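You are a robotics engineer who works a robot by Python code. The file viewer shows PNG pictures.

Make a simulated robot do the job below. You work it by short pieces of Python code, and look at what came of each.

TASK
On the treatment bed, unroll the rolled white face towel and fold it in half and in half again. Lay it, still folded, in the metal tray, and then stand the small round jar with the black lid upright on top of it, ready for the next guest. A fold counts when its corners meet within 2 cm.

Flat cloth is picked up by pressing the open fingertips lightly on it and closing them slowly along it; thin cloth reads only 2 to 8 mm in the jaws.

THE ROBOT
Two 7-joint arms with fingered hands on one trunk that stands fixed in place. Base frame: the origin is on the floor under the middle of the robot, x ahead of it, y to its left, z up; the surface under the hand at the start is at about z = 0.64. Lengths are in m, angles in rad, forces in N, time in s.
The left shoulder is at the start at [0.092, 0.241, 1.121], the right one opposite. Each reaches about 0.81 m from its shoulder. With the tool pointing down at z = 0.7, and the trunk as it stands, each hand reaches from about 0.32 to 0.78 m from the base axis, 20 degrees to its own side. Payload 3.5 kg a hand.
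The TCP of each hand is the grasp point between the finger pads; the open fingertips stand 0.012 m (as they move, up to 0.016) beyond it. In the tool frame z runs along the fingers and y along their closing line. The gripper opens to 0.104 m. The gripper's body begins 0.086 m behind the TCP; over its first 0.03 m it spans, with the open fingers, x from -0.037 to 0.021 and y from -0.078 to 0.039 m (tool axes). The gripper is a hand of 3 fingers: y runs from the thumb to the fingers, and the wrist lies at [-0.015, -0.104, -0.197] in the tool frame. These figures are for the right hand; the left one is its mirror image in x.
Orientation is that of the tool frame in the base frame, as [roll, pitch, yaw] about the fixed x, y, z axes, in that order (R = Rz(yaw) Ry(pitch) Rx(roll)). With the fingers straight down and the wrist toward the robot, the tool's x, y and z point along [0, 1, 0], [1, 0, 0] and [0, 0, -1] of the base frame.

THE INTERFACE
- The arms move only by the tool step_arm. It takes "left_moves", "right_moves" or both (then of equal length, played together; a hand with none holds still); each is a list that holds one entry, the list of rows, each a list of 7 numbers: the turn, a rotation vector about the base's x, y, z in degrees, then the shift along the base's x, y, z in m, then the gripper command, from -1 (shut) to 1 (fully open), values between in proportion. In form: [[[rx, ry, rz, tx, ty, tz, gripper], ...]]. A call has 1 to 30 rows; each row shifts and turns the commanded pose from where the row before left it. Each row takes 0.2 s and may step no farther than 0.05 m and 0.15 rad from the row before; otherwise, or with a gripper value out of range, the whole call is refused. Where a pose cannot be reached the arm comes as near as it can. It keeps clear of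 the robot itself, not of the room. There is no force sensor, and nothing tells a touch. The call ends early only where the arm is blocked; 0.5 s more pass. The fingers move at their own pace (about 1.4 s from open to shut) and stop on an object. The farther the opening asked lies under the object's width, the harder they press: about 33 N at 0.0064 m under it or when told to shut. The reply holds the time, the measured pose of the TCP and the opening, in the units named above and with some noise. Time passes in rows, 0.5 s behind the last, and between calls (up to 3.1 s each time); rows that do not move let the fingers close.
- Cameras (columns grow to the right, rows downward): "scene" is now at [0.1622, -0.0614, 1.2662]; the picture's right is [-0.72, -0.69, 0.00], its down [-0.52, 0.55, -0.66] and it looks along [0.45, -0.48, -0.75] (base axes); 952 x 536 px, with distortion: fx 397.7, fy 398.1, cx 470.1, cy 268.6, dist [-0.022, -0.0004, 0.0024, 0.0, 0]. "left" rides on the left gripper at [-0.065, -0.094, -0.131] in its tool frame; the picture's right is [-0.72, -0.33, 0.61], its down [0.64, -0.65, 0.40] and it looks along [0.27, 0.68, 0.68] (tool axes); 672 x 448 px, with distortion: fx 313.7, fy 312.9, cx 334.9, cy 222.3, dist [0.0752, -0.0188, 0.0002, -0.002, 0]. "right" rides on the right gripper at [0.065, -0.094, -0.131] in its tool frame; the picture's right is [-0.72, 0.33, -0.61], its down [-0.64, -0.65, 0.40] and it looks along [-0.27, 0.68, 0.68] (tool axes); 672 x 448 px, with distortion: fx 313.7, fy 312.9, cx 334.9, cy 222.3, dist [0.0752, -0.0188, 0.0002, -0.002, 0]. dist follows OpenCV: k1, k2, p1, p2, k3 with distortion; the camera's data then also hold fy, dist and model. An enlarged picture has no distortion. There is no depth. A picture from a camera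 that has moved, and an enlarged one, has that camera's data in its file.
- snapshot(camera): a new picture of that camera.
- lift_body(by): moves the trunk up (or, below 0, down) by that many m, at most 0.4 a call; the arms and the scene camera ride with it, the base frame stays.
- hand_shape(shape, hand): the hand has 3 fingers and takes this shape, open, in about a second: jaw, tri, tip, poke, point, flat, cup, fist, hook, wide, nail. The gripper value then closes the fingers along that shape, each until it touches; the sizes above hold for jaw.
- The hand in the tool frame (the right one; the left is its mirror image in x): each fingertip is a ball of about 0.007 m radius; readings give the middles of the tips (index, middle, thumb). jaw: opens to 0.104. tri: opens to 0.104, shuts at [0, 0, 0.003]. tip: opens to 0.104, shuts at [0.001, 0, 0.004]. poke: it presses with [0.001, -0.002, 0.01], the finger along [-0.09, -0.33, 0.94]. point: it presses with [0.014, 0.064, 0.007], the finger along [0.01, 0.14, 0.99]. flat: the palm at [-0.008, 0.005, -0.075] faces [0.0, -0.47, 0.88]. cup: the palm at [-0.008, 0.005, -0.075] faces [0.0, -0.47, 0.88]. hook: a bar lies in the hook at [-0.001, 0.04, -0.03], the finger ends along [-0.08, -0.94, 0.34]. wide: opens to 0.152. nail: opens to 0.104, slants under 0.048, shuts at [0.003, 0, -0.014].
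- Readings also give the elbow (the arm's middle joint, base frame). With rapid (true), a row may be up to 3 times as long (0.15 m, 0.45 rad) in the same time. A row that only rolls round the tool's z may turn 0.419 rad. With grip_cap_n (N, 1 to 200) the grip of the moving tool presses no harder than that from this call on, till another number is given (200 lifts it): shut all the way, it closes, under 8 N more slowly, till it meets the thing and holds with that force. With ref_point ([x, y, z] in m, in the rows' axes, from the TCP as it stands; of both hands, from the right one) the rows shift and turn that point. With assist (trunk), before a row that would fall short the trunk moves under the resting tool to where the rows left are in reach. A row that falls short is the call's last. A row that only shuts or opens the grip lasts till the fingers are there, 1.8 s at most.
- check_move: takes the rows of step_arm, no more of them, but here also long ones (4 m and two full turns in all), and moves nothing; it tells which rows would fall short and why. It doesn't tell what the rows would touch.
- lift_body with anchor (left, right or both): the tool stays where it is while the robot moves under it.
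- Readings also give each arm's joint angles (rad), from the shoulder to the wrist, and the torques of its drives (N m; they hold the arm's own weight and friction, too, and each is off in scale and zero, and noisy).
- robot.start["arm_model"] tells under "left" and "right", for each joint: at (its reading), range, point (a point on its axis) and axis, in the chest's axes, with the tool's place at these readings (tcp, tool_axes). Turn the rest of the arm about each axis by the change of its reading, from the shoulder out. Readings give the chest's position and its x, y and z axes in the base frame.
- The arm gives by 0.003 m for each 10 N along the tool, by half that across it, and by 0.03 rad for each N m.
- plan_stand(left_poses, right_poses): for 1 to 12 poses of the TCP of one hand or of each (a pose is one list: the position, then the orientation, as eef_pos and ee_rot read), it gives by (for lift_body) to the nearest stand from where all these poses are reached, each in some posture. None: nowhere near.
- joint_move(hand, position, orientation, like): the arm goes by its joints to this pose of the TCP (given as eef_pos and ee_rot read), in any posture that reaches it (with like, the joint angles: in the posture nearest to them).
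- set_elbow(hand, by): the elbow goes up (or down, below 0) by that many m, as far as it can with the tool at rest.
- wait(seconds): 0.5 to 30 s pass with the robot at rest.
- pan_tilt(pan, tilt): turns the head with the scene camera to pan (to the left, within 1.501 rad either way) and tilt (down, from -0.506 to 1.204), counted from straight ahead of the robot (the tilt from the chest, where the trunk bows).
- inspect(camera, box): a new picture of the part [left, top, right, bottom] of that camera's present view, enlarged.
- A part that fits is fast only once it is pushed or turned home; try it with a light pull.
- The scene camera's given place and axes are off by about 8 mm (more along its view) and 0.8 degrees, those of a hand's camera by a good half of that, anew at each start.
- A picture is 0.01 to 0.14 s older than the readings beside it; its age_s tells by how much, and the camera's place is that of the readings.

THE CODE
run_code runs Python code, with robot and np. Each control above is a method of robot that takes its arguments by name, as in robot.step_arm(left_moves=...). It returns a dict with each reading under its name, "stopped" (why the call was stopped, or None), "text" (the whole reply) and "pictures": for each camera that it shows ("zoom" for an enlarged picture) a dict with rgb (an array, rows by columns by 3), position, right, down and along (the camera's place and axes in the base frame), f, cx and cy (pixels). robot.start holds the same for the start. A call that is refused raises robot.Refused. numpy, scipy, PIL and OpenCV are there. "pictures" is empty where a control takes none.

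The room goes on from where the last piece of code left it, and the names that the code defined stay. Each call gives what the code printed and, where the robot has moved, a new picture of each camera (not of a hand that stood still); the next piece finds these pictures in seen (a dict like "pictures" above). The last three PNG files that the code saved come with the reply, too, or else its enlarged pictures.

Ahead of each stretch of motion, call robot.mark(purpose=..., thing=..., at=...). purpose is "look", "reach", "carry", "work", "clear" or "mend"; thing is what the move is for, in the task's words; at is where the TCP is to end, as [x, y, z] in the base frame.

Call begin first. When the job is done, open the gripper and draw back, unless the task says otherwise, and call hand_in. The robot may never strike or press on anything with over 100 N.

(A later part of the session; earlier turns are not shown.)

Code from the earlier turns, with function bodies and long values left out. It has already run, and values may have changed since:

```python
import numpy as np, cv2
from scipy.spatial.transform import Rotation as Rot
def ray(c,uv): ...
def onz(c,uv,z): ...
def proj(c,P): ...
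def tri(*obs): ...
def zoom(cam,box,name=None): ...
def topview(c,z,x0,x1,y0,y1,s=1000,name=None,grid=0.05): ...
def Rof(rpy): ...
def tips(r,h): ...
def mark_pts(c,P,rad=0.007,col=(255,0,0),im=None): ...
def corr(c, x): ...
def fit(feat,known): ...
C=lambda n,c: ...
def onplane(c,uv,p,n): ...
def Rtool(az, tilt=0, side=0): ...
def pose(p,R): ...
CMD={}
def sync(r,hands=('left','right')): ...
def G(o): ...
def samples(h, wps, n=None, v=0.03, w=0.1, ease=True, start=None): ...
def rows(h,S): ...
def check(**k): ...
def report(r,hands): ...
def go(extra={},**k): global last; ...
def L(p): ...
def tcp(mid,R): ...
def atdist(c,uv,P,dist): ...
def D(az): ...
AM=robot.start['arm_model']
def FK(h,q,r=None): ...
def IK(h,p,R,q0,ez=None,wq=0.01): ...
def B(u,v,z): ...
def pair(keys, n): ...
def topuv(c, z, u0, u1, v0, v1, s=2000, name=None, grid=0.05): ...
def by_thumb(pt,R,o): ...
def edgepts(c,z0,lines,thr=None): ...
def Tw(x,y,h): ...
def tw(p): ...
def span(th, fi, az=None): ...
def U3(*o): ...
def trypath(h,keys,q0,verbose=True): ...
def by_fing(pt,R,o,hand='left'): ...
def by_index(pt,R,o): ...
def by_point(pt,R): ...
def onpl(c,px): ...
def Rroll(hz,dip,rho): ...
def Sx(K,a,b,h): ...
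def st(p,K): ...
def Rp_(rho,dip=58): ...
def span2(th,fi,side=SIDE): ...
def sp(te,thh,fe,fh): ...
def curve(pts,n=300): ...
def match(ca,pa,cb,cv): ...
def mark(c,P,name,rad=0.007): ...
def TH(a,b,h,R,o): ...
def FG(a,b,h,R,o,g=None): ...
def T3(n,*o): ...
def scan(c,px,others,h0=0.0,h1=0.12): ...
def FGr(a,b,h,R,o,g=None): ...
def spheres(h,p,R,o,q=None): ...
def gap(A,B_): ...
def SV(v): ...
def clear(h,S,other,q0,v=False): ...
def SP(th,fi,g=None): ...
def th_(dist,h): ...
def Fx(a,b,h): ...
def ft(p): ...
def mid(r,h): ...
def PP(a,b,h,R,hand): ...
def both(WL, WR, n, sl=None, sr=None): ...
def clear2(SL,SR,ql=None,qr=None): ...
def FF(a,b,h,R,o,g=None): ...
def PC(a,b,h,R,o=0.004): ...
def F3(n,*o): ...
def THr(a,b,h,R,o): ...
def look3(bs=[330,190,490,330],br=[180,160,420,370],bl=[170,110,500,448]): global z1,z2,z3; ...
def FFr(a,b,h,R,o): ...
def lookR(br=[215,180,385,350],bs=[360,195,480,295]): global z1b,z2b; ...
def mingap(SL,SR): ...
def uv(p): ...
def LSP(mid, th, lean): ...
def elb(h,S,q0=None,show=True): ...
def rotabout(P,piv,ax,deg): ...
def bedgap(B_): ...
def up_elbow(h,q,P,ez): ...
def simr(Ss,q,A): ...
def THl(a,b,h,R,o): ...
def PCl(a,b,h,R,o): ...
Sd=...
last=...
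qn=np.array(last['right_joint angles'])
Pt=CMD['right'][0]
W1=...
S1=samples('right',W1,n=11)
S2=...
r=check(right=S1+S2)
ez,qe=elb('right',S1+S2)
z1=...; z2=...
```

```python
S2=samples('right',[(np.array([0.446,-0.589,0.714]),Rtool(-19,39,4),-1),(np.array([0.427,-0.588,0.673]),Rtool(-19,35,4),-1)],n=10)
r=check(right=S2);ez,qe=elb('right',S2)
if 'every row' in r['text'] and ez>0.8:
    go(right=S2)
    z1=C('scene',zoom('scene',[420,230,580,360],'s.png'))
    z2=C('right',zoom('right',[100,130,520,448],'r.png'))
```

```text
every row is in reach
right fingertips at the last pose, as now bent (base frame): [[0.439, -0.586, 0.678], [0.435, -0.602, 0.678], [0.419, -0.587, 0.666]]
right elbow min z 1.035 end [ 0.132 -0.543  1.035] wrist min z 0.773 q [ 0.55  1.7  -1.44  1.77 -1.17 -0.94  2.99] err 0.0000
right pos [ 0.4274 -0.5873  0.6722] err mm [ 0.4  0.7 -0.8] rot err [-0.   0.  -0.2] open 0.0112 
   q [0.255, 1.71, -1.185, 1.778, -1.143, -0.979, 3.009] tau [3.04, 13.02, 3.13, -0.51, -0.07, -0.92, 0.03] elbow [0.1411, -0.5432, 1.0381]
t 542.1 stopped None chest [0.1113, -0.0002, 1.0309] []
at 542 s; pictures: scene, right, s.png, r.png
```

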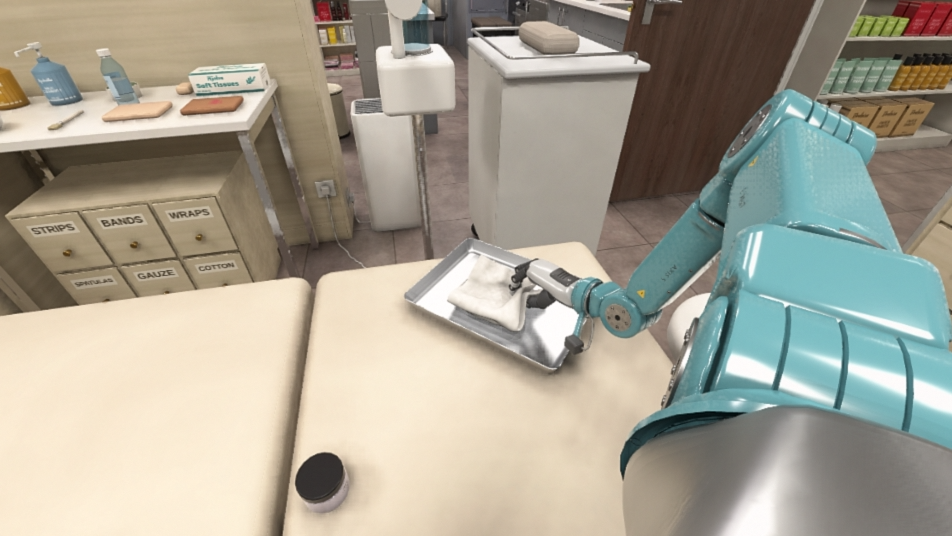

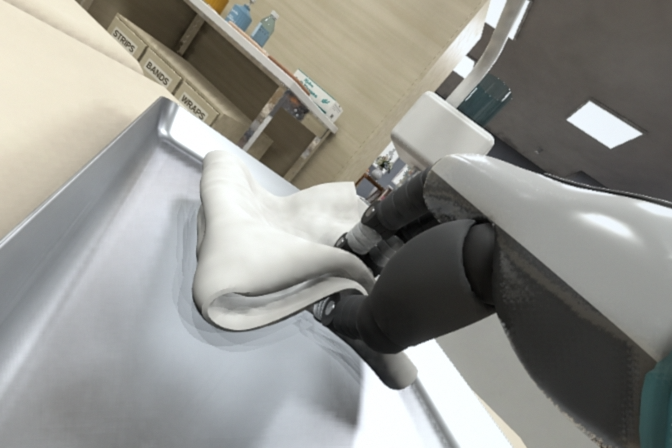

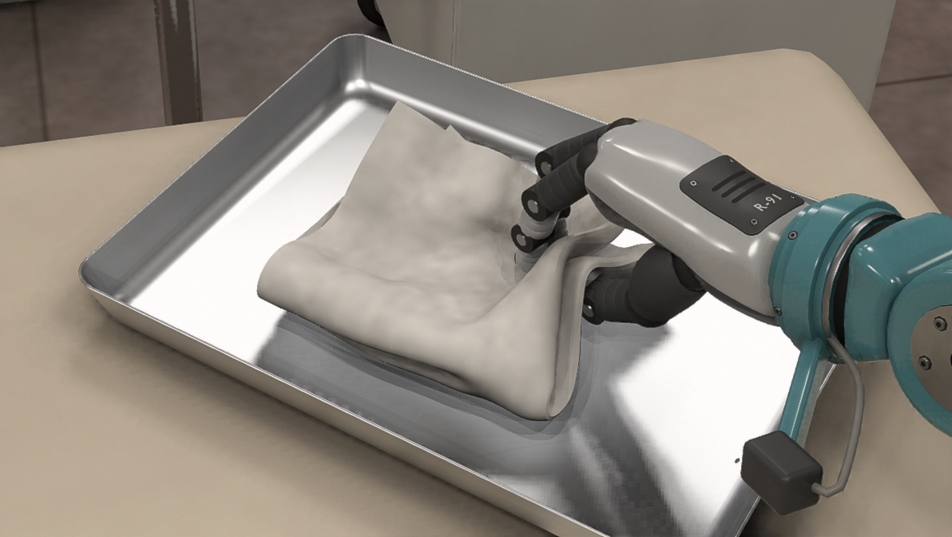

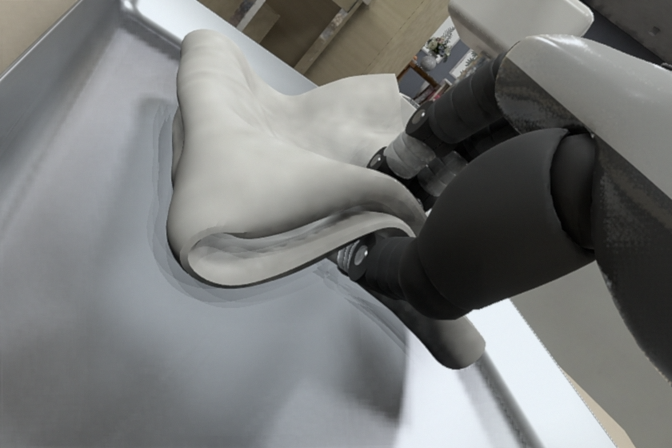

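```python
def B3(n,*o):
    P,er=tri(*o);print(n,np.round(P,4),er);return P
B3('K2',(z1,(397,101)),(z2,(395,75)))
B3('open crease',(z1,(261,280)),(z2,(195,34)))
B3('closed',(z1,(552,414)),(z2,(190,262)))
print('Ulow',np.round(onz(z2,(465,365),0.651),3))
print('floor',[np.round(onz(z1,px,0.643),3) for px in [(125,303),(358,97)]],'rim',[np.round(onz(z1,px,0.672),3) for px in [(80,268),(350,34)]])
z1b=C('scene',zoom('scene',[455,240,535,300],'s.png'))
z2b=C('right',zoom('right',[270,150,410,260],'r.png'))
```

```text
K2 [ 0.5268 -0.6078  0.7203] [0.0014, 0.0014]
open crease [ 0.5405 -0.5119  0.6712] [0.0006, 0.0006]
closed [ 0.3948 -0.5245  0.6566] [0.0002, 0.0002]
Ulow [ 0.403 -0.66   0.651]
floor [array([ 0.604, -0.486,  0.643]), array([ 0.601, -0.685,  0.643])] rim [array([ 0.615, -0.471,  0.672]), array([ 0.615, -0.699,  0.672])]
at 542 s; pictures: s.png, r.png
```

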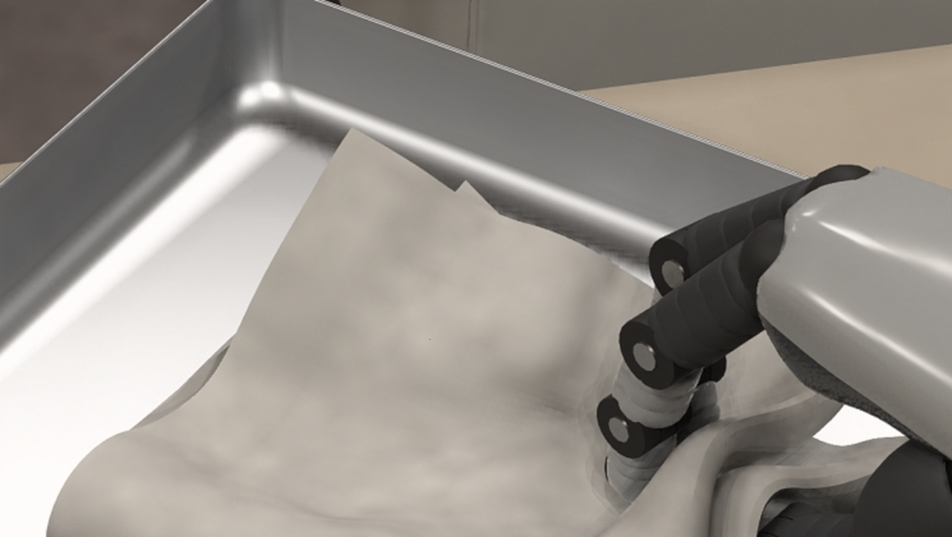

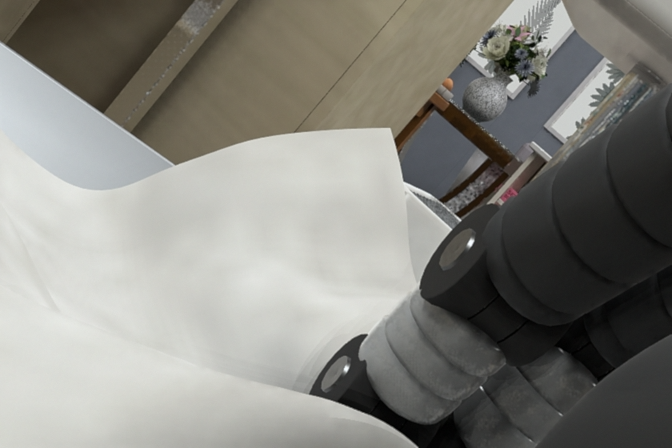

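```python
B3('K4?',(z1b,(466,181)),(z2b,(404,181)))
print(np.round(tips(last,'right'),4))
ZT=0.643
def SPr(th,fi,side=0):
    th=np.array(th,float);fi=np.array(fi,float);d=fi-th
    R=Rtool(np.degrees(np.arctan2(d[1],d[0])),np.degrees(np.arctan2(d[2],np.hypot(*d[:2]))),side)
    o=np.linalg.norm(d)-0.0135
    return (by_thumb(th,R,o),R,G(o))
hd=np.radians(-21);u_=np.array([np.cos(hd),np.sin(hd),0]);f0=np.array([0.439,-0.594,0])
def pr(sf,hf,st_,ht): return SPr(f0+u_*st_+[0,0,ZT+ht],f0+u_*sf+[0,0,ZT+hf],3)
WR=[pr(0.003,0.029,-0.030,0.011),pr(0.004,0.024,-0.048,0.0095),pr(0.004,0.024,-0.068,0.011)]
S3=samples('right',WR,n=10)
r=check(right=S3);ez,qe=elb('right',S3)
for s1 in S3[::3]:
    B_=spheres('right',s1[0],s1[1],(s1[2]+1)*0.052);print(round((B_[:,2]-B_[:,3]).min()-ZT,4),round(min([b[2]-b[3] for b in B_ if b[0]<0.32+b[3]]+[9]),3))
if 'every row' in r['text'] and ez>0.8:
    robot.mark(purpose='clear',thing='white face towel',at=[float(x) for x in S3[-1][0]])
    go(right=S3)
    z1=C('scene',zoom('scene',[420,230,580,360],'s.png'))
    z2=C('right',zoom('right',[140,130,520,448],'r.png'))
```

```text
K4? [ 0.4972 -0.6031  0.7185] [0.002, 0.002]
[[ 0.4389 -0.5857  0.6758]
 [ 0.4348 -0.6016  0.6761]
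 [ 0.4195 -0.5864  0.6642]]
every row is in reach
right fingertips at the last pose, as now bent (base frame): [[0.421, -0.581, 0.663], [0.417, -0.597, 0.663], [0.399, -0.58, 0.66]]
right elbow min z 1.038 end [ 0.14  -0.538  1.085] wrist min z 0.775 q [ 0.36  1.85 -1.12  1.86 -0.77 -0.41  2.77] err 0.0000
0.0145 0.707
0.003 0.72
0.0022 0.74
0.004 0.755
right pos [ 0.4085 -0.5821  0.6658] err mm [-0.3  0.5  2.3] rot err [ 0.2 -0.3  0. ] open 0.0615 
   q [0.382, 1.876, -1.138, 1.876, -0.78, -0.41, 2.796] tau [3.52, 12.45, 3.92, -1.22, -0.14, -0.52, 0.09] elbow [0.1393, -0.5389, 1.0869]
t 544.6 stopped None chest [0.1138, 0.0011, 1.0241] []
at 545 s; pictures: scene, right, s.png, r.png
```

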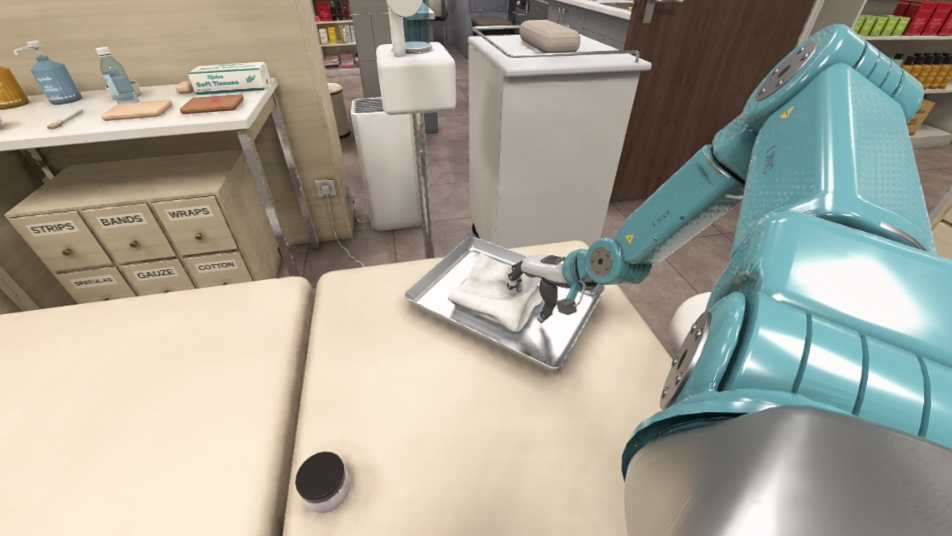

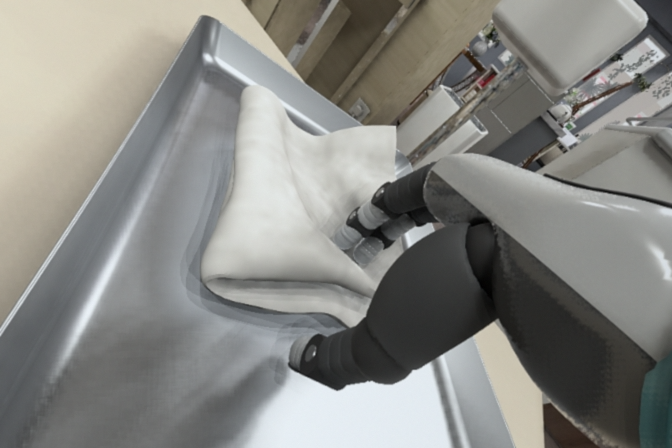

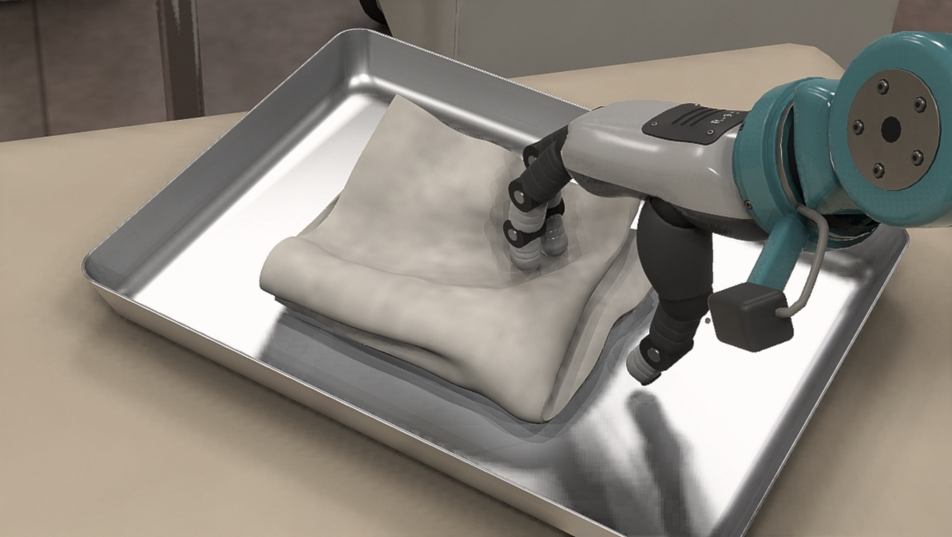

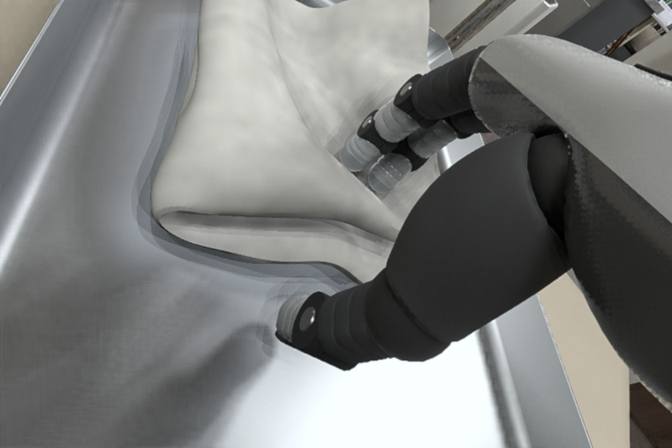

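```python
p_,R_,g_=CMD['right']
WR=[(p_+np.array([0.0,-0.004,0.035]),R_,g_),(np.array([0.425,-0.640,0.745]),Rtool(0,5,0),G(0.06)),(np.array([0.455,-0.700,0.755]),Rtool(18,0,0),G(0.06))]
S4=samples('right',WR,n=12)
r=check(right=S4);ez,qe=elb('right',S4)
if 'every row' in r['text'] and ez>0.8:
    robot.mark(purpose='look',thing='white face towel',at=[float(x) for x in S4[-1][0]])
    go(right=S4)
    z1=C('scene',zoom('scene',[430,235,570,350],'s.png'))
    z2=C('right',zoom('right',[130,130,420,420],'r.png'))
```

```text
every row is in reach
right fingertips at the last pose, as now bent (base frame): [[0.488, -0.683, 0.752], [0.495, -0.698, 0.753], [0.419, -0.712, 0.753]]
right elbow min z 1.002 end [ 0.18  -0.538  1.002] wrist min z 0.845 q [ 1.48  1.5  -1.42  0.76 -0.78  1.12  1.86] err 0.0000
right pos [ 0.4549 -0.6993  0.7553] err mm [-0.1  0.7  0.3] rot err [ 0.2 -0.1  0.3] open 0.0595 
   q [1.442, 1.496, -1.374, 0.757, -0.778, 1.122, 1.859] tau [6.09, 6.97, 4.81, -0.64, 0.49, -0.19, 0.08] elbow [0.1812, -0.5399, 1.0038]
t 548.0 stopped None chest [0.1137, 0.0011, 1.0245] []
at 548 s; pictures: scene, right, s.png, r.png
```

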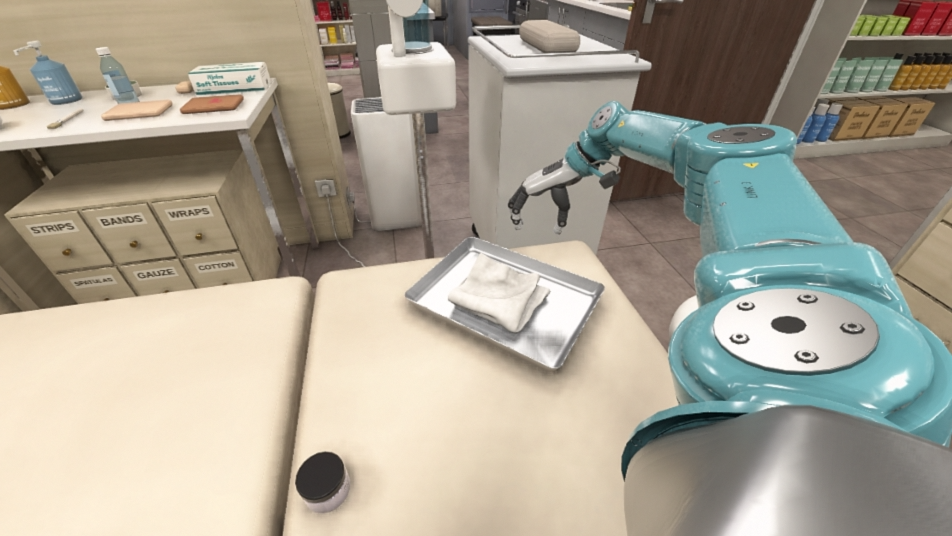

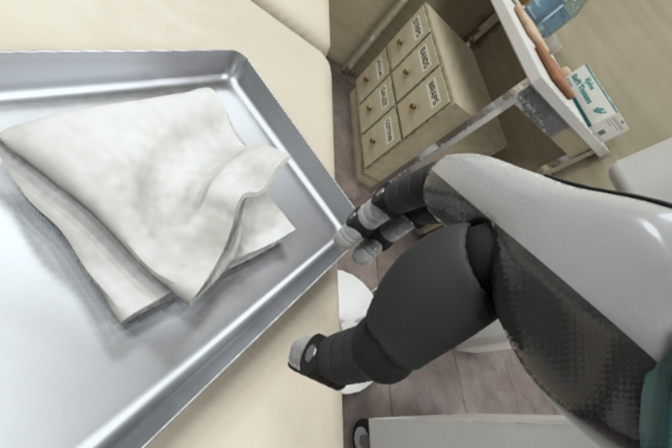

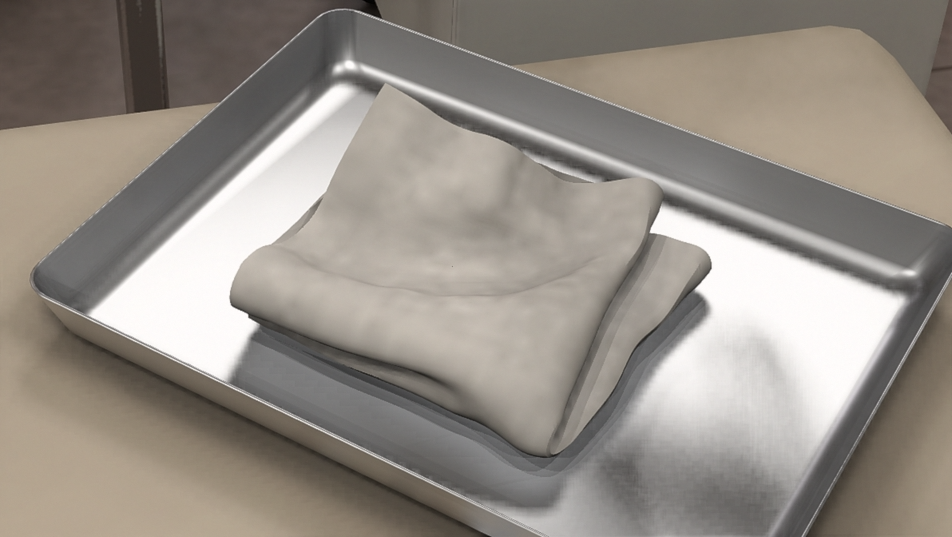

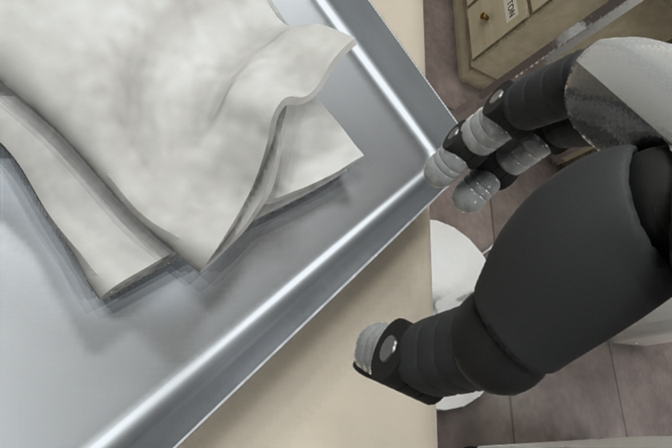

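```python
z2f=C('right',zoom('right',[0,60,340,340],'r.png'))
Ulow=B3('Ulow',(z1,(711,262)),(z2,(104,296)))
Uflap=B3('Uflap',(z1,(661,193)),(z2,(203,268)))
B3('K2',(z1,(384,85)),(z2,(355,40)))
for zz in (0.648,0.654): print('K3',np.round(onz(z2,(363,155),zz),4))
print('K1',np.round(onz(z2,(346,171),0.646),4))
z2b=C('right',zoom('right',[200,130,320,270],'r2.png'))
```

```text
Ulow [ 0.3911 -0.6462  0.6568] [0.0005, 0.0005]
Uflap [ 0.4222 -0.6594  0.671 ] [0.0007, 0.0007]
K2 [ 0.5314 -0.6073  0.7167] [0.0004, 0.0004]
K3 [ 0.5489 -0.6568  0.648 ]
K3 [ 0.5438 -0.657   0.654 ]
K1 [ 0.5319 -0.6591  0.646 ]
at 548 s; pictures: r.png, r2.png
```

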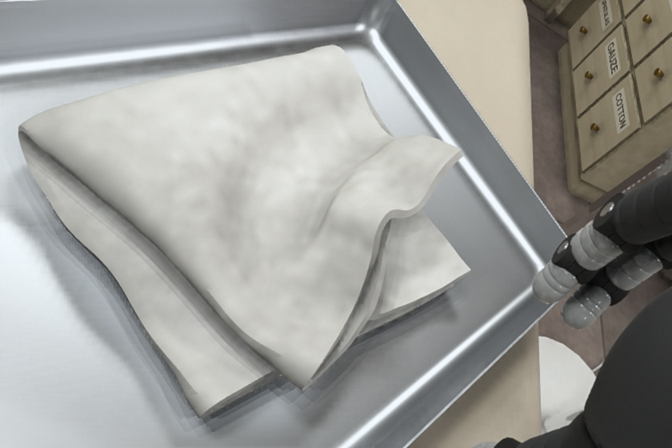

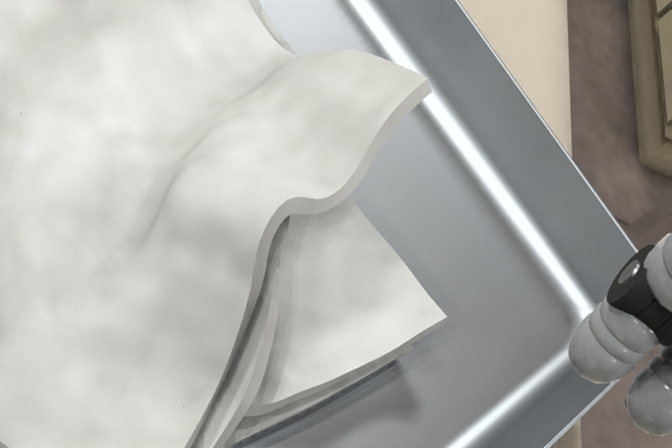

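```python
from scipy.optimize import least_squares
ZT=0.644
def RSP(mid,th,lean,which='middle'):
    M=np.array([mid[0],mid[1],ZT+mid[2]]);Th=np.array([th[0],th[1],ZT+th[2]]);d=M-Th
    xo={'middle':-0.011,'index':0.006,'both':-0.0025}[which]
    def res(x): return Rtool(x[0],x[1],lean)@np.array([xo,x[2]+0.0140,0.001])-d
    x=least_squares(res,[np.degrees(np.arctan2(d[1],d[0])),0,np.linalg.norm(d)-0.014],x_scale=[10,10,0.02]).x
    R=Rtool(x[0],x[1],lean)
    return (by_thumb(Th,R,x[2])+np.array([0,0,-0.0008]),R,G(x[2]))
def tipsb(): print(np.round(tips(last,'right')-[0,0,ZT],4))
Pa=RSP((0.526,-0.658,0.075),(0.444,-0.650,0.080),12)
Pb=RSP((0.526,-0.652,0.030),(0.444,-0.644,0.044),12)
S5=samples('right',[Pa,Pb],n=10)
Pc=RSP((0.526,-0.652,0.0115),(0.444,-0.644,0.020),12);Pd=RSP((0.526,-0.652,0.0115),(0.427,-0.641,0.020),12)
r=check(right=S5+samples('right',[Pc,Pd],n=6,start=S5[-1]));ez,qe=elb('right',S5)
if 'every row' in r['text'] and ez>0.8:
    robot.mark(purpose='mend',thing='white face towel',at=[float(x) for x in Pd[0]])
    go(right=S5);tipsb()
    z1=C('scene',zoom('scene',[430,225,570,340],'s.png'))
    z2=C('right',zoom('right',[130,110,450,420],'r.png'))
```

```text
every row is in reach
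right fingertips at the last pose, as now bent (base frame): [[0.514, -0.635, 0.66], [0.513, -0.652, 0.656], [0.439, -0.641, 0.663]]
right elbow min z 0.979 end [ 0.207 -0.53   0.979] wrist min z 0.886 q [ 1.37  1.38 -1.46  0.83 -0.81  0.95  2.33] err 0.0000
right pos [ 0.4851 -0.6438  0.6853] err mm [-0.3 -0.5  0.6] rot err [ 0.2 -0.1 -0.2] open 0.0683 
   q [1.346, 1.386, -1.436, 0.838, -0.812, 0.941, 2.332] tau [6.81, 7.56, 4.86, -1.26, 0.45, -0.14, -0.03] elbow [0.2109, -0.5336, 0.9787]
t 550.3 stopped None chest [0.1138, 0.0011, 1.0245] []
[[ 0.5256 -0.6359  0.0339]
 [ 0.5255 -0.6529  0.0299]
 [ 0.443  -0.6449  0.0439]]
at 550 s; pictures: scene, right, s.png, r.png
```

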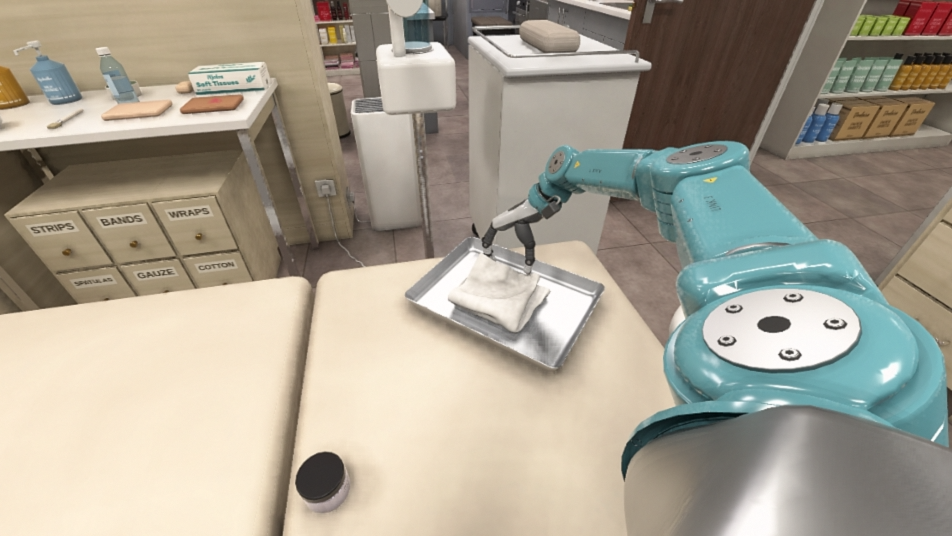

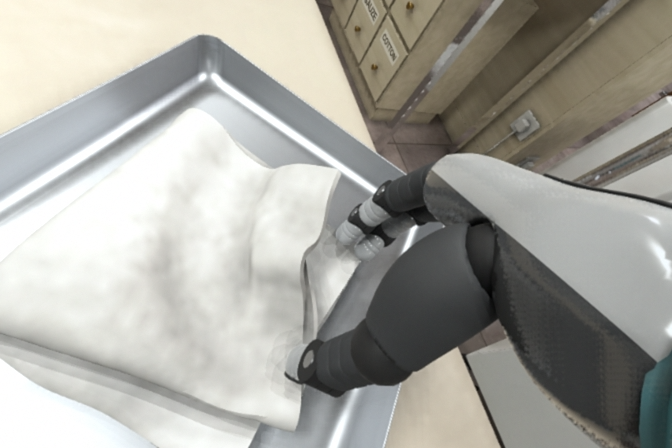

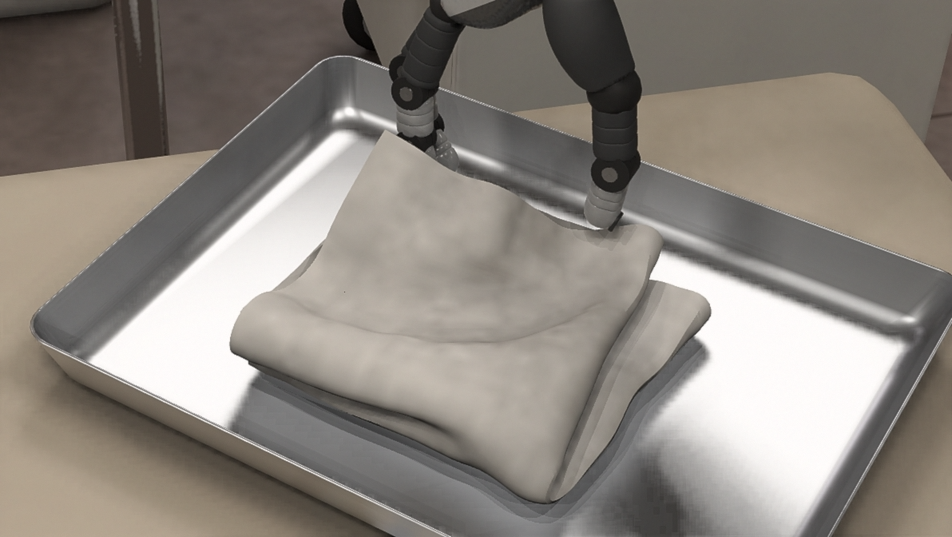

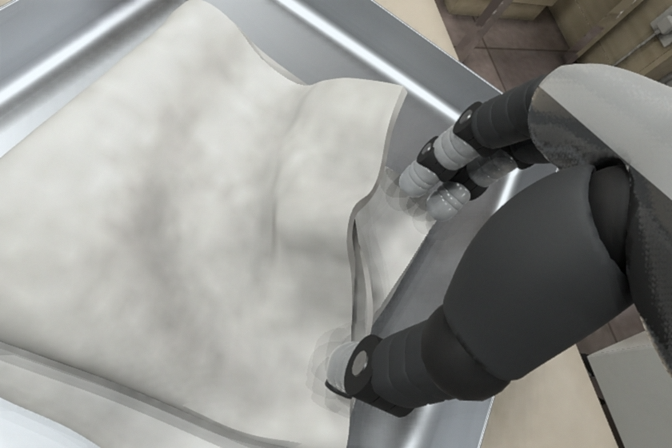

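```python
Pc=RSP((0.526,-0.649,0.0112),(0.445,-0.638,0.0205),10);Pd=RSP((0.526,-0.649,0.0112),(0.428,-0.635,0.020),10)
S6=samples('right',[Pc],n=5);S6+=samples('right',[Pd],n=6,start=S6[-1])
r=check(right=S6);ez,qe=elb('right',S6)
if 'every row' in r['text'] and ez>0.8:
    go(right=S6);tipsb()
    z1=C('scene',zoom('scene',[430,225,570,340],'s.png'))
    z2=C('right',zoom('right',[100,80,450,448],'r.png'))
```

```text
every row is in reach
right fingertips at the last pose, as now bent (base frame): [[0.519, -0.632, 0.659], [0.518, -0.649, 0.656], [0.436, -0.635, 0.664]]
right elbow min z 0.978 end [ 0.18  -0.537  0.986] wrist min z 0.861 q [ 1.24  1.48 -1.46  1.03 -0.7   0.7   2.32] err 0.0000
right pos [ 0.4771 -0.6366  0.6659] err mm [-0.3  0.6  2.7] rot err [-0.  -0.   0.2] open 0.0825 
   q [1.229, 1.475, -1.449, 1.03, -0.7, 0.705, 2.316] tau [5.53, 7.81, 4.44, -1.29, 0.13, -0.05, 0.05] elbow [0.1788, -0.537, 0.9878]
t 553.0 stopped None chest [0.1136, 0.0013, 1.0245] []
[[ 0.5206 -0.632   0.0166]
 [ 0.5232 -0.6486  0.0134]
 [ 0.4326 -0.6344  0.0203]]
at 553 s; pictures: scene, right, s.png, r.png
```

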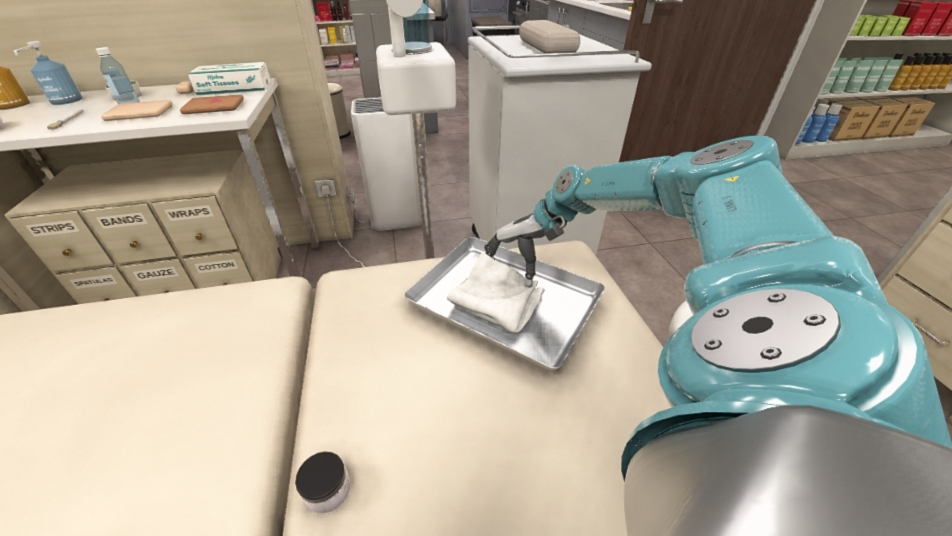

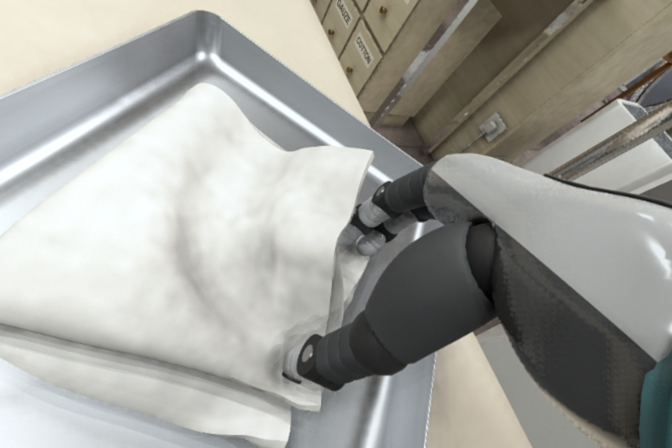

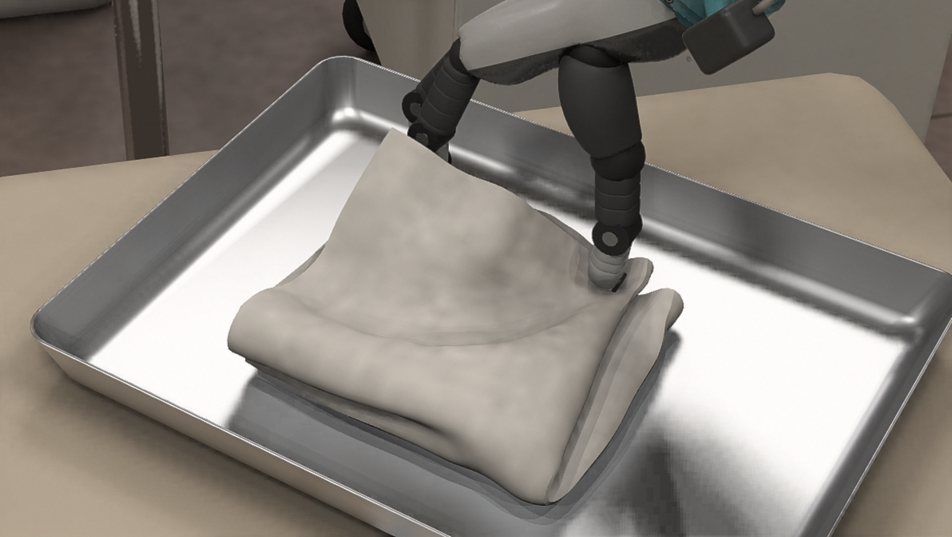

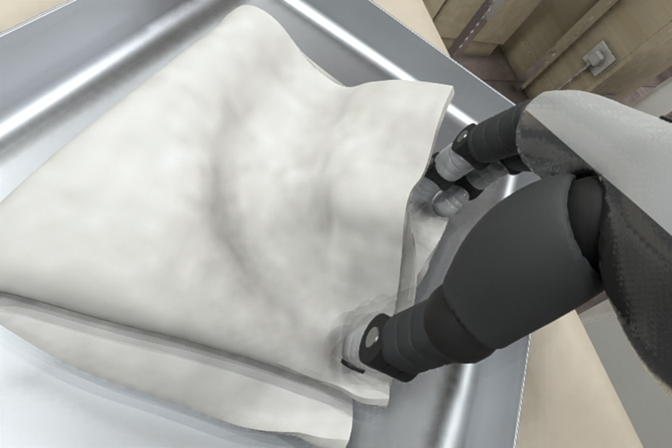

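```python
Ulow=B3('Ulow',(z1,(682,298)),(z2,(347,445)))
Uflap=B3('Uflap',(z1,(650,263)),(z2,(388,403)))
B3('K2',(z1,(391,128)),(z2,(452,86)))
B3('open crease',(z1,(232,330)),(z2,(243,6)))
print(Uflap-Ulow, last['right_joint torques'])
```

```text
Ulow [ 0.4054 -0.6474  0.6552] [0.0004, 0.0004]
Uflap [ 0.4234 -0.6542  0.6613] [0.0006, 0.0006]
K2 [ 0.5306 -0.6116  0.7167] [0.0001, 0.0001]
open crease [ 0.5419 -0.5095  0.6745] [0.0005, 0.0005]
[ 0.018  -0.0068  0.0061] [5.53, 7.81, 4.44, -1.29, 0.13, -0.05, 0.05]
at 553 s; pictures: none, as the robot has not moved
```

```python
z2b=C('right',zoom('right',[300,190,420,330],'r.png'))
z2c=C('right',zoom('right',[230,330,380,448],'r2.png'))
z1b=C('scene',zoom('scene',[490,255,560,320],'s.png'))
```

```text
at 553 s; pictures: r.png, r2.png, s.png
```

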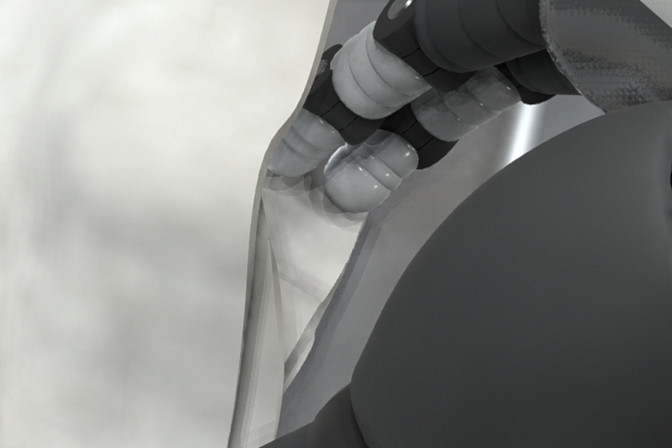

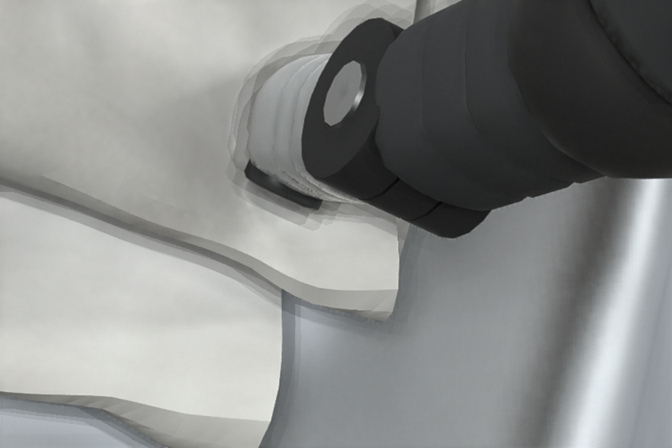

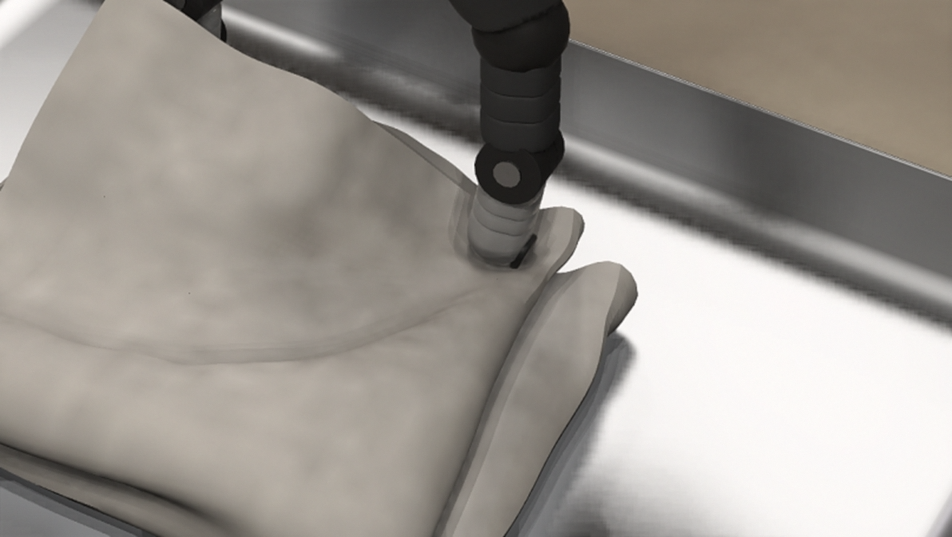

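```python
Pe=RSP((0.526,-0.649,0.0120),(0.432,-0.635,0.036),10);Pf=RSP((0.526,-0.649,0.0120),(0.446,-0.631,0.050),10)
S7=samples('right',[Pe,Pf],n=8)
r=check(right=S7);ez,qe=elb('right',S7)
if 'every row' in r['text'] and ez>0.8:
    go(right=S7);tipsb()
    z1=C('scene',zoom('scene',[430,225,570,340],'s.png'))
    z2=C('right',zoom('right',[100,80,450,448],'r.png'))
    z2b=C('right',zoom('right',[290,180,420,330],'r2.png'))
```

```text
every row is in reach
right fingertips at the last pose, as now bent (base frame): [[0.526, -0.632, 0.659], [0.527, -0.649, 0.656], [0.449, -0.631, 0.692]]
right elbow min z 0.971 end [ 0.254 -0.513  0.971] wrist min z 0.864 q [ 1.5   1.22 -1.51  0.67 -1.15  1.14  2.65] err 0.0000
right pos [ 0.488  -0.6359  0.68  ] err mm [-0.2 -0.5  1.8] rot err [ 0.  -0.3  0.3] open 0.0745 
   q [1.546, 1.222, -1.611, 0.675, -1.084, 1.112, 2.635] tau [8.99, 4.36, 3.36, -1.49, 0.13, 0.04, 0.01] elbow [0.2522, -0.5147, 0.9781]
t 555.2 stopped None chest [0.1119, -0.0003, 1.0288] []
[[ 0.5286 -0.6322  0.0152]
 [ 0.5262 -0.6498  0.0133]
 [ 0.4439 -0.632   0.051 ]]
at 555 s; pictures: scene, right, s.png, r.png, r2.png
```

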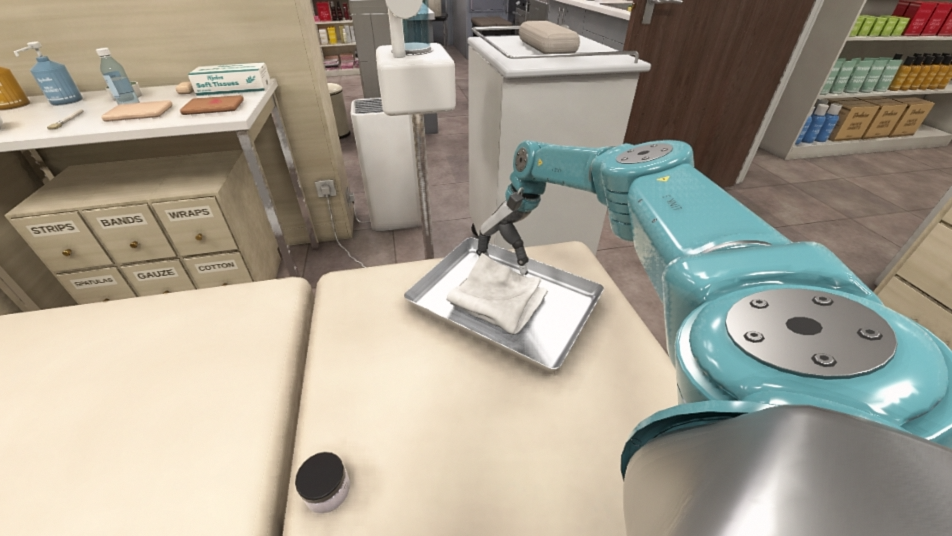

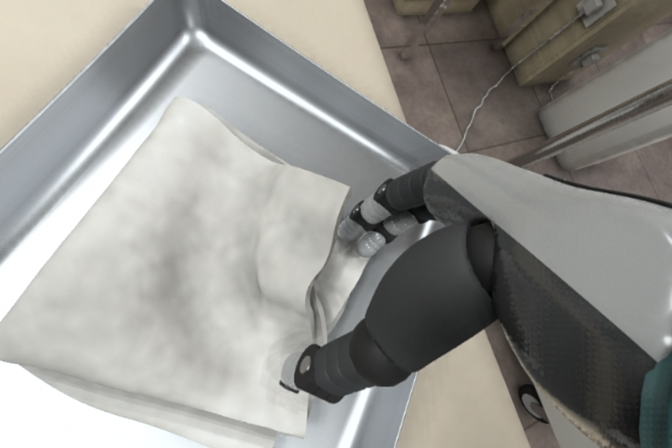

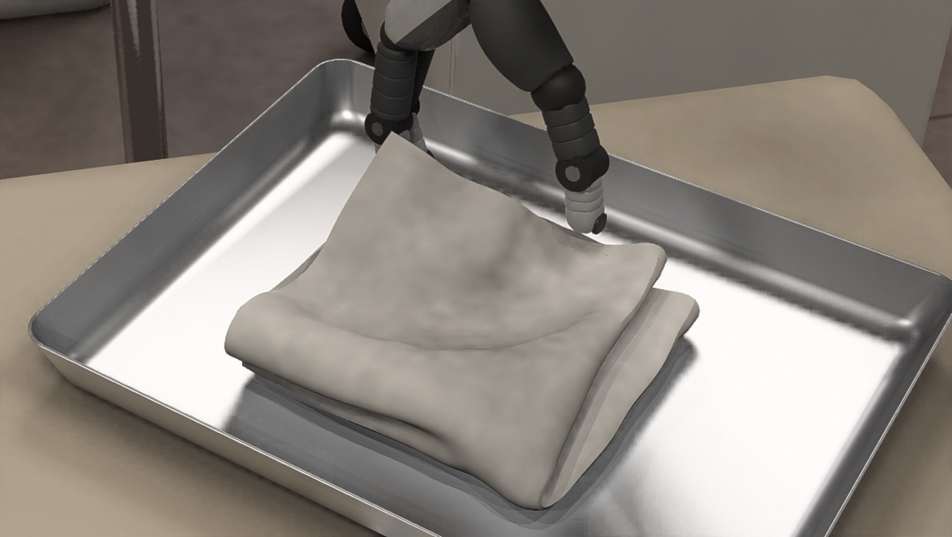

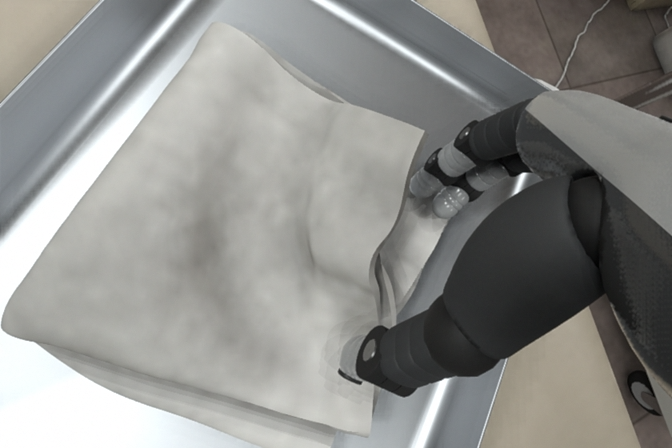

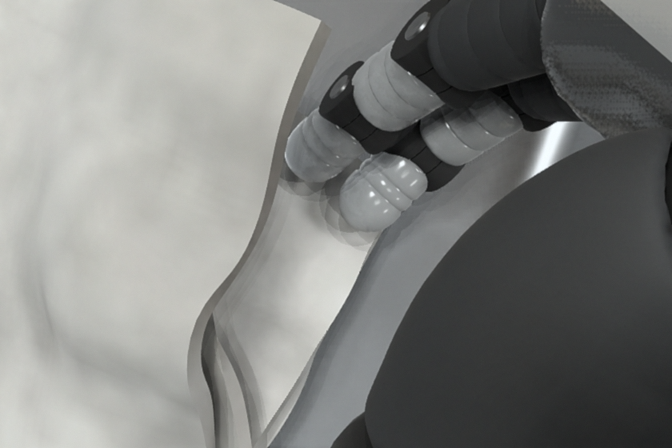

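```python
Uflap=B3('Uflap',(z1,(665,253)),(z2,(369,435)))
print('Ulow',np.round(onz(z1,(698,308),0.6565),4))
B3('K2',(z1,(392,131)),(z2,(424,131)))
B3('open crease',(z1,(228,335)),(z2,(215,24)))
B3('closed',(z1,(541,506)),(z2,(3,325)))
for px in [(445,235),(425,265),(405,300)]: print('low far edge',np.round(onz(z2,px,0.651),4))
for px in [(333,440),(250,425),(170,410),(100,385)]: print('low closed edge',np.round(onz(z2,px,0.652),4))
```

```text
Uflap [ 0.4166 -0.6554  0.6716] [0.0007, 0.0007]
Ulow [ 0.3959 -0.6466  0.6565]
K2 [ 0.5276 -0.6102  0.7188] [0.0005, 0.0005]
open crease [ 0.5414 -0.5083  0.6738] [0.0002, 0.0002]
closed [ 0.3977 -0.5109  0.6575] [0.0003, 0.0003]
low far edge [ 0.5135 -0.6589  0.651 ]
low far edge [ 0.4936 -0.6553  0.651 ]
low far edge [ 0.4728 -0.653   0.651 ]
low closed edge [ 0.404  -0.6485  0.652 ]
low closed edge [ 0.3969 -0.6119  0.652 ]
low closed edge [ 0.3909 -0.5796  0.652 ]
low closed edge [ 0.3897 -0.5511  0.652 ]
at 555 s; pictures: none, as the robot has not moved
```

```python
ZT=0.6455
qn=np.array(last['right_joint angles'])
rng=np.random.default_rng(0);lo_r,hi_r=np.array(AM['right']['range']).T
for thp in [(0.520,-0.565,0.035),(0.495,-0.575,0.035),(0.478,-0.585,0.035)]:
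    Pk=RSP((0.534,-0.650,0.011),thp,0,'both')
    print('pose',thp,np.round(Rot.from_matrix(Pk[1]).as_euler('xyz'),2),'heading %.0f'%np.degrees(np.arctan2(Pk[1][1,1],Pk[1][0,1])))
    up=(Pk[0]+np.array([0,0,0.07]),Pk[1],Pk[2])
    S_=samples('right',[(CMD['right'][0]+np.array([0,0,0.06]),CMD['right'][1],0.5),up,Pk],n=24)
    elb('right',S_);r=robot.check_move(right_moves=[rows('right',S_)]);print(r['text'][:300])
    sols=[]
    for i in range(40):
        q,e_,el=IK('right',Pk[0],Pk[1],lo_r+(hi_r-lo_r)*rng.random(7),ez=0.92)
        if e_<0.001 and Rot.from_matrix(FK('right',q)[1]@Pk[1].T).magnitude()<0.01 and not any(np.abs(q-s).max()<0.3 for s in sols): sols.append(q);print('   ',np.round(q,2),np.round(el,2))
```

```text
pose (0.52, -0.565, 0.035) [-2.88  0.    0.19] heading -79
right elbow min z 0.914 end [ 0.299 -0.468  0.914] wrist min z 0.854 q [ 1.43  0.9  -2.56  0.04  0.13  1.03  2.99] err 0.0621
right hand would fall short: row 11, 12, 13, 14, 15, 16, 17, 18, 19 (row 11: joint 5, 7 at its end (1 is at the shoulder); short by 0.006 m and 0.087 rad; another posture of the arm reaches the last pose; with assist the robot looks for a place from which the rows are in reach)
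right fingertips at t
    [ 0.95  1.15 -0.64  1.21  0.87 -1.38  1.34] [ 0.23 -0.51  0.92]
    [ 0.91  1.13 -0.57  1.21 -2.31  1.4  -1.82] [ 0.23 -0.51  0.92]
    [ 1.54  0.1   1.56  1.21 -1.25 -1.1   0.06] [ 0.41 -0.3   0.92]
    [ 1.38  0.13  1.33  1.2   2.1   1.27 -2.99] [ 0.39 -0.31  0.88]
    [-1.14  1.94  0.89  1.21 -1.75  0.99 -1.61] [ 0.26 -0.51  1.02]
    [-1.14  1.94  0.89  1.21  1.39 -0.99  1.53] [ 0.26 -0.51  1.02]
pose (0.495, -0.575, 0.035) [-2.88  0.    0.51] heading -61
right elbow min z 0.925 end [ 0.315 -0.461  0.925] wrist min z 0.874 q [ 1.52  0.87 -2.56  0.04 -0.1   1.1   2.99] err 0.0487
right hand would fall short: row 13, 14, 15, 16, 17, 18 (row 13: joint 5, 7 at its end (1 is at the shoulder); short by 0.005 m and 0.07 rad; another posture of the arm reaches the last pose; with assist the robot looks for a place from which the rows are in reach)
right fingertips at the last pose,
    [1.54 0.13 1.59 1.26 2.05 1.13 2.75] [ 0.41 -0.31  0.92]
    [ 0.77  1.19 -0.47  1.26 -2.22  1.26 -2.14] [ 0.21 -0.52  0.92]
    [ 0.77  1.19 -0.47  1.26  0.92 -1.26  1.  ] [ 0.21 -0.52  0.92]
    [-1.14  1.84  0.92  1.26  1.38 -0.89  1.19] [ 0.24 -0.53  1.02]
    [ 1.54  0.13  1.59  1.26 -1.09 -1.14 -0.38] [ 0.41 -0.31  0.92]
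pose (0.478, -0.585, 0.035) [-2.88  0.    0.74] heading -48
right elbow min z 0.929 end [ 0.325 -0.454  0.929] wrist min z 0.883 q [ 1.55  0.84 -2.56  0.04 -0.23  1.12  2.99] err 0.0434
right hand would fall short: row 15, 16, 17 (row 15: joint 5, 7 at its end (1 is at the shoulder); short by 0.003 m and 0.052 rad; another posture of the arm reaches the last pose; with assist the robot looks for a place from which the rows are in reach)
right fingertips at the last pose, as now ben
    [-1.14  1.79  0.94  1.28 -1.72  0.81 -2.24] [ 0.22 -0.53  1.02]
    [1.53 0.16 1.61 1.28 2.15 1.19 2.46] [ 0.41 -0.32  0.92]
    [ 0.64  1.2  -0.32  1.27  0.98 -1.2   0.72] [ 0.19 -0.52  0.92]
    [ 0.64  1.2  -0.32  1.28 -2.17  1.2  -2.42] [ 0.19 -0.52  0.92]
    [-1.14  1.79  0.93  1.28  1.42 -0.81  0.9 ] [ 0.22 -0.53  1.02]
    [ 1.54  0.17  1.61  1.27 -0.99 -1.18 -0.69] [ 0.41 -0.32  0.92]
at 555 s; pictures: scene
```

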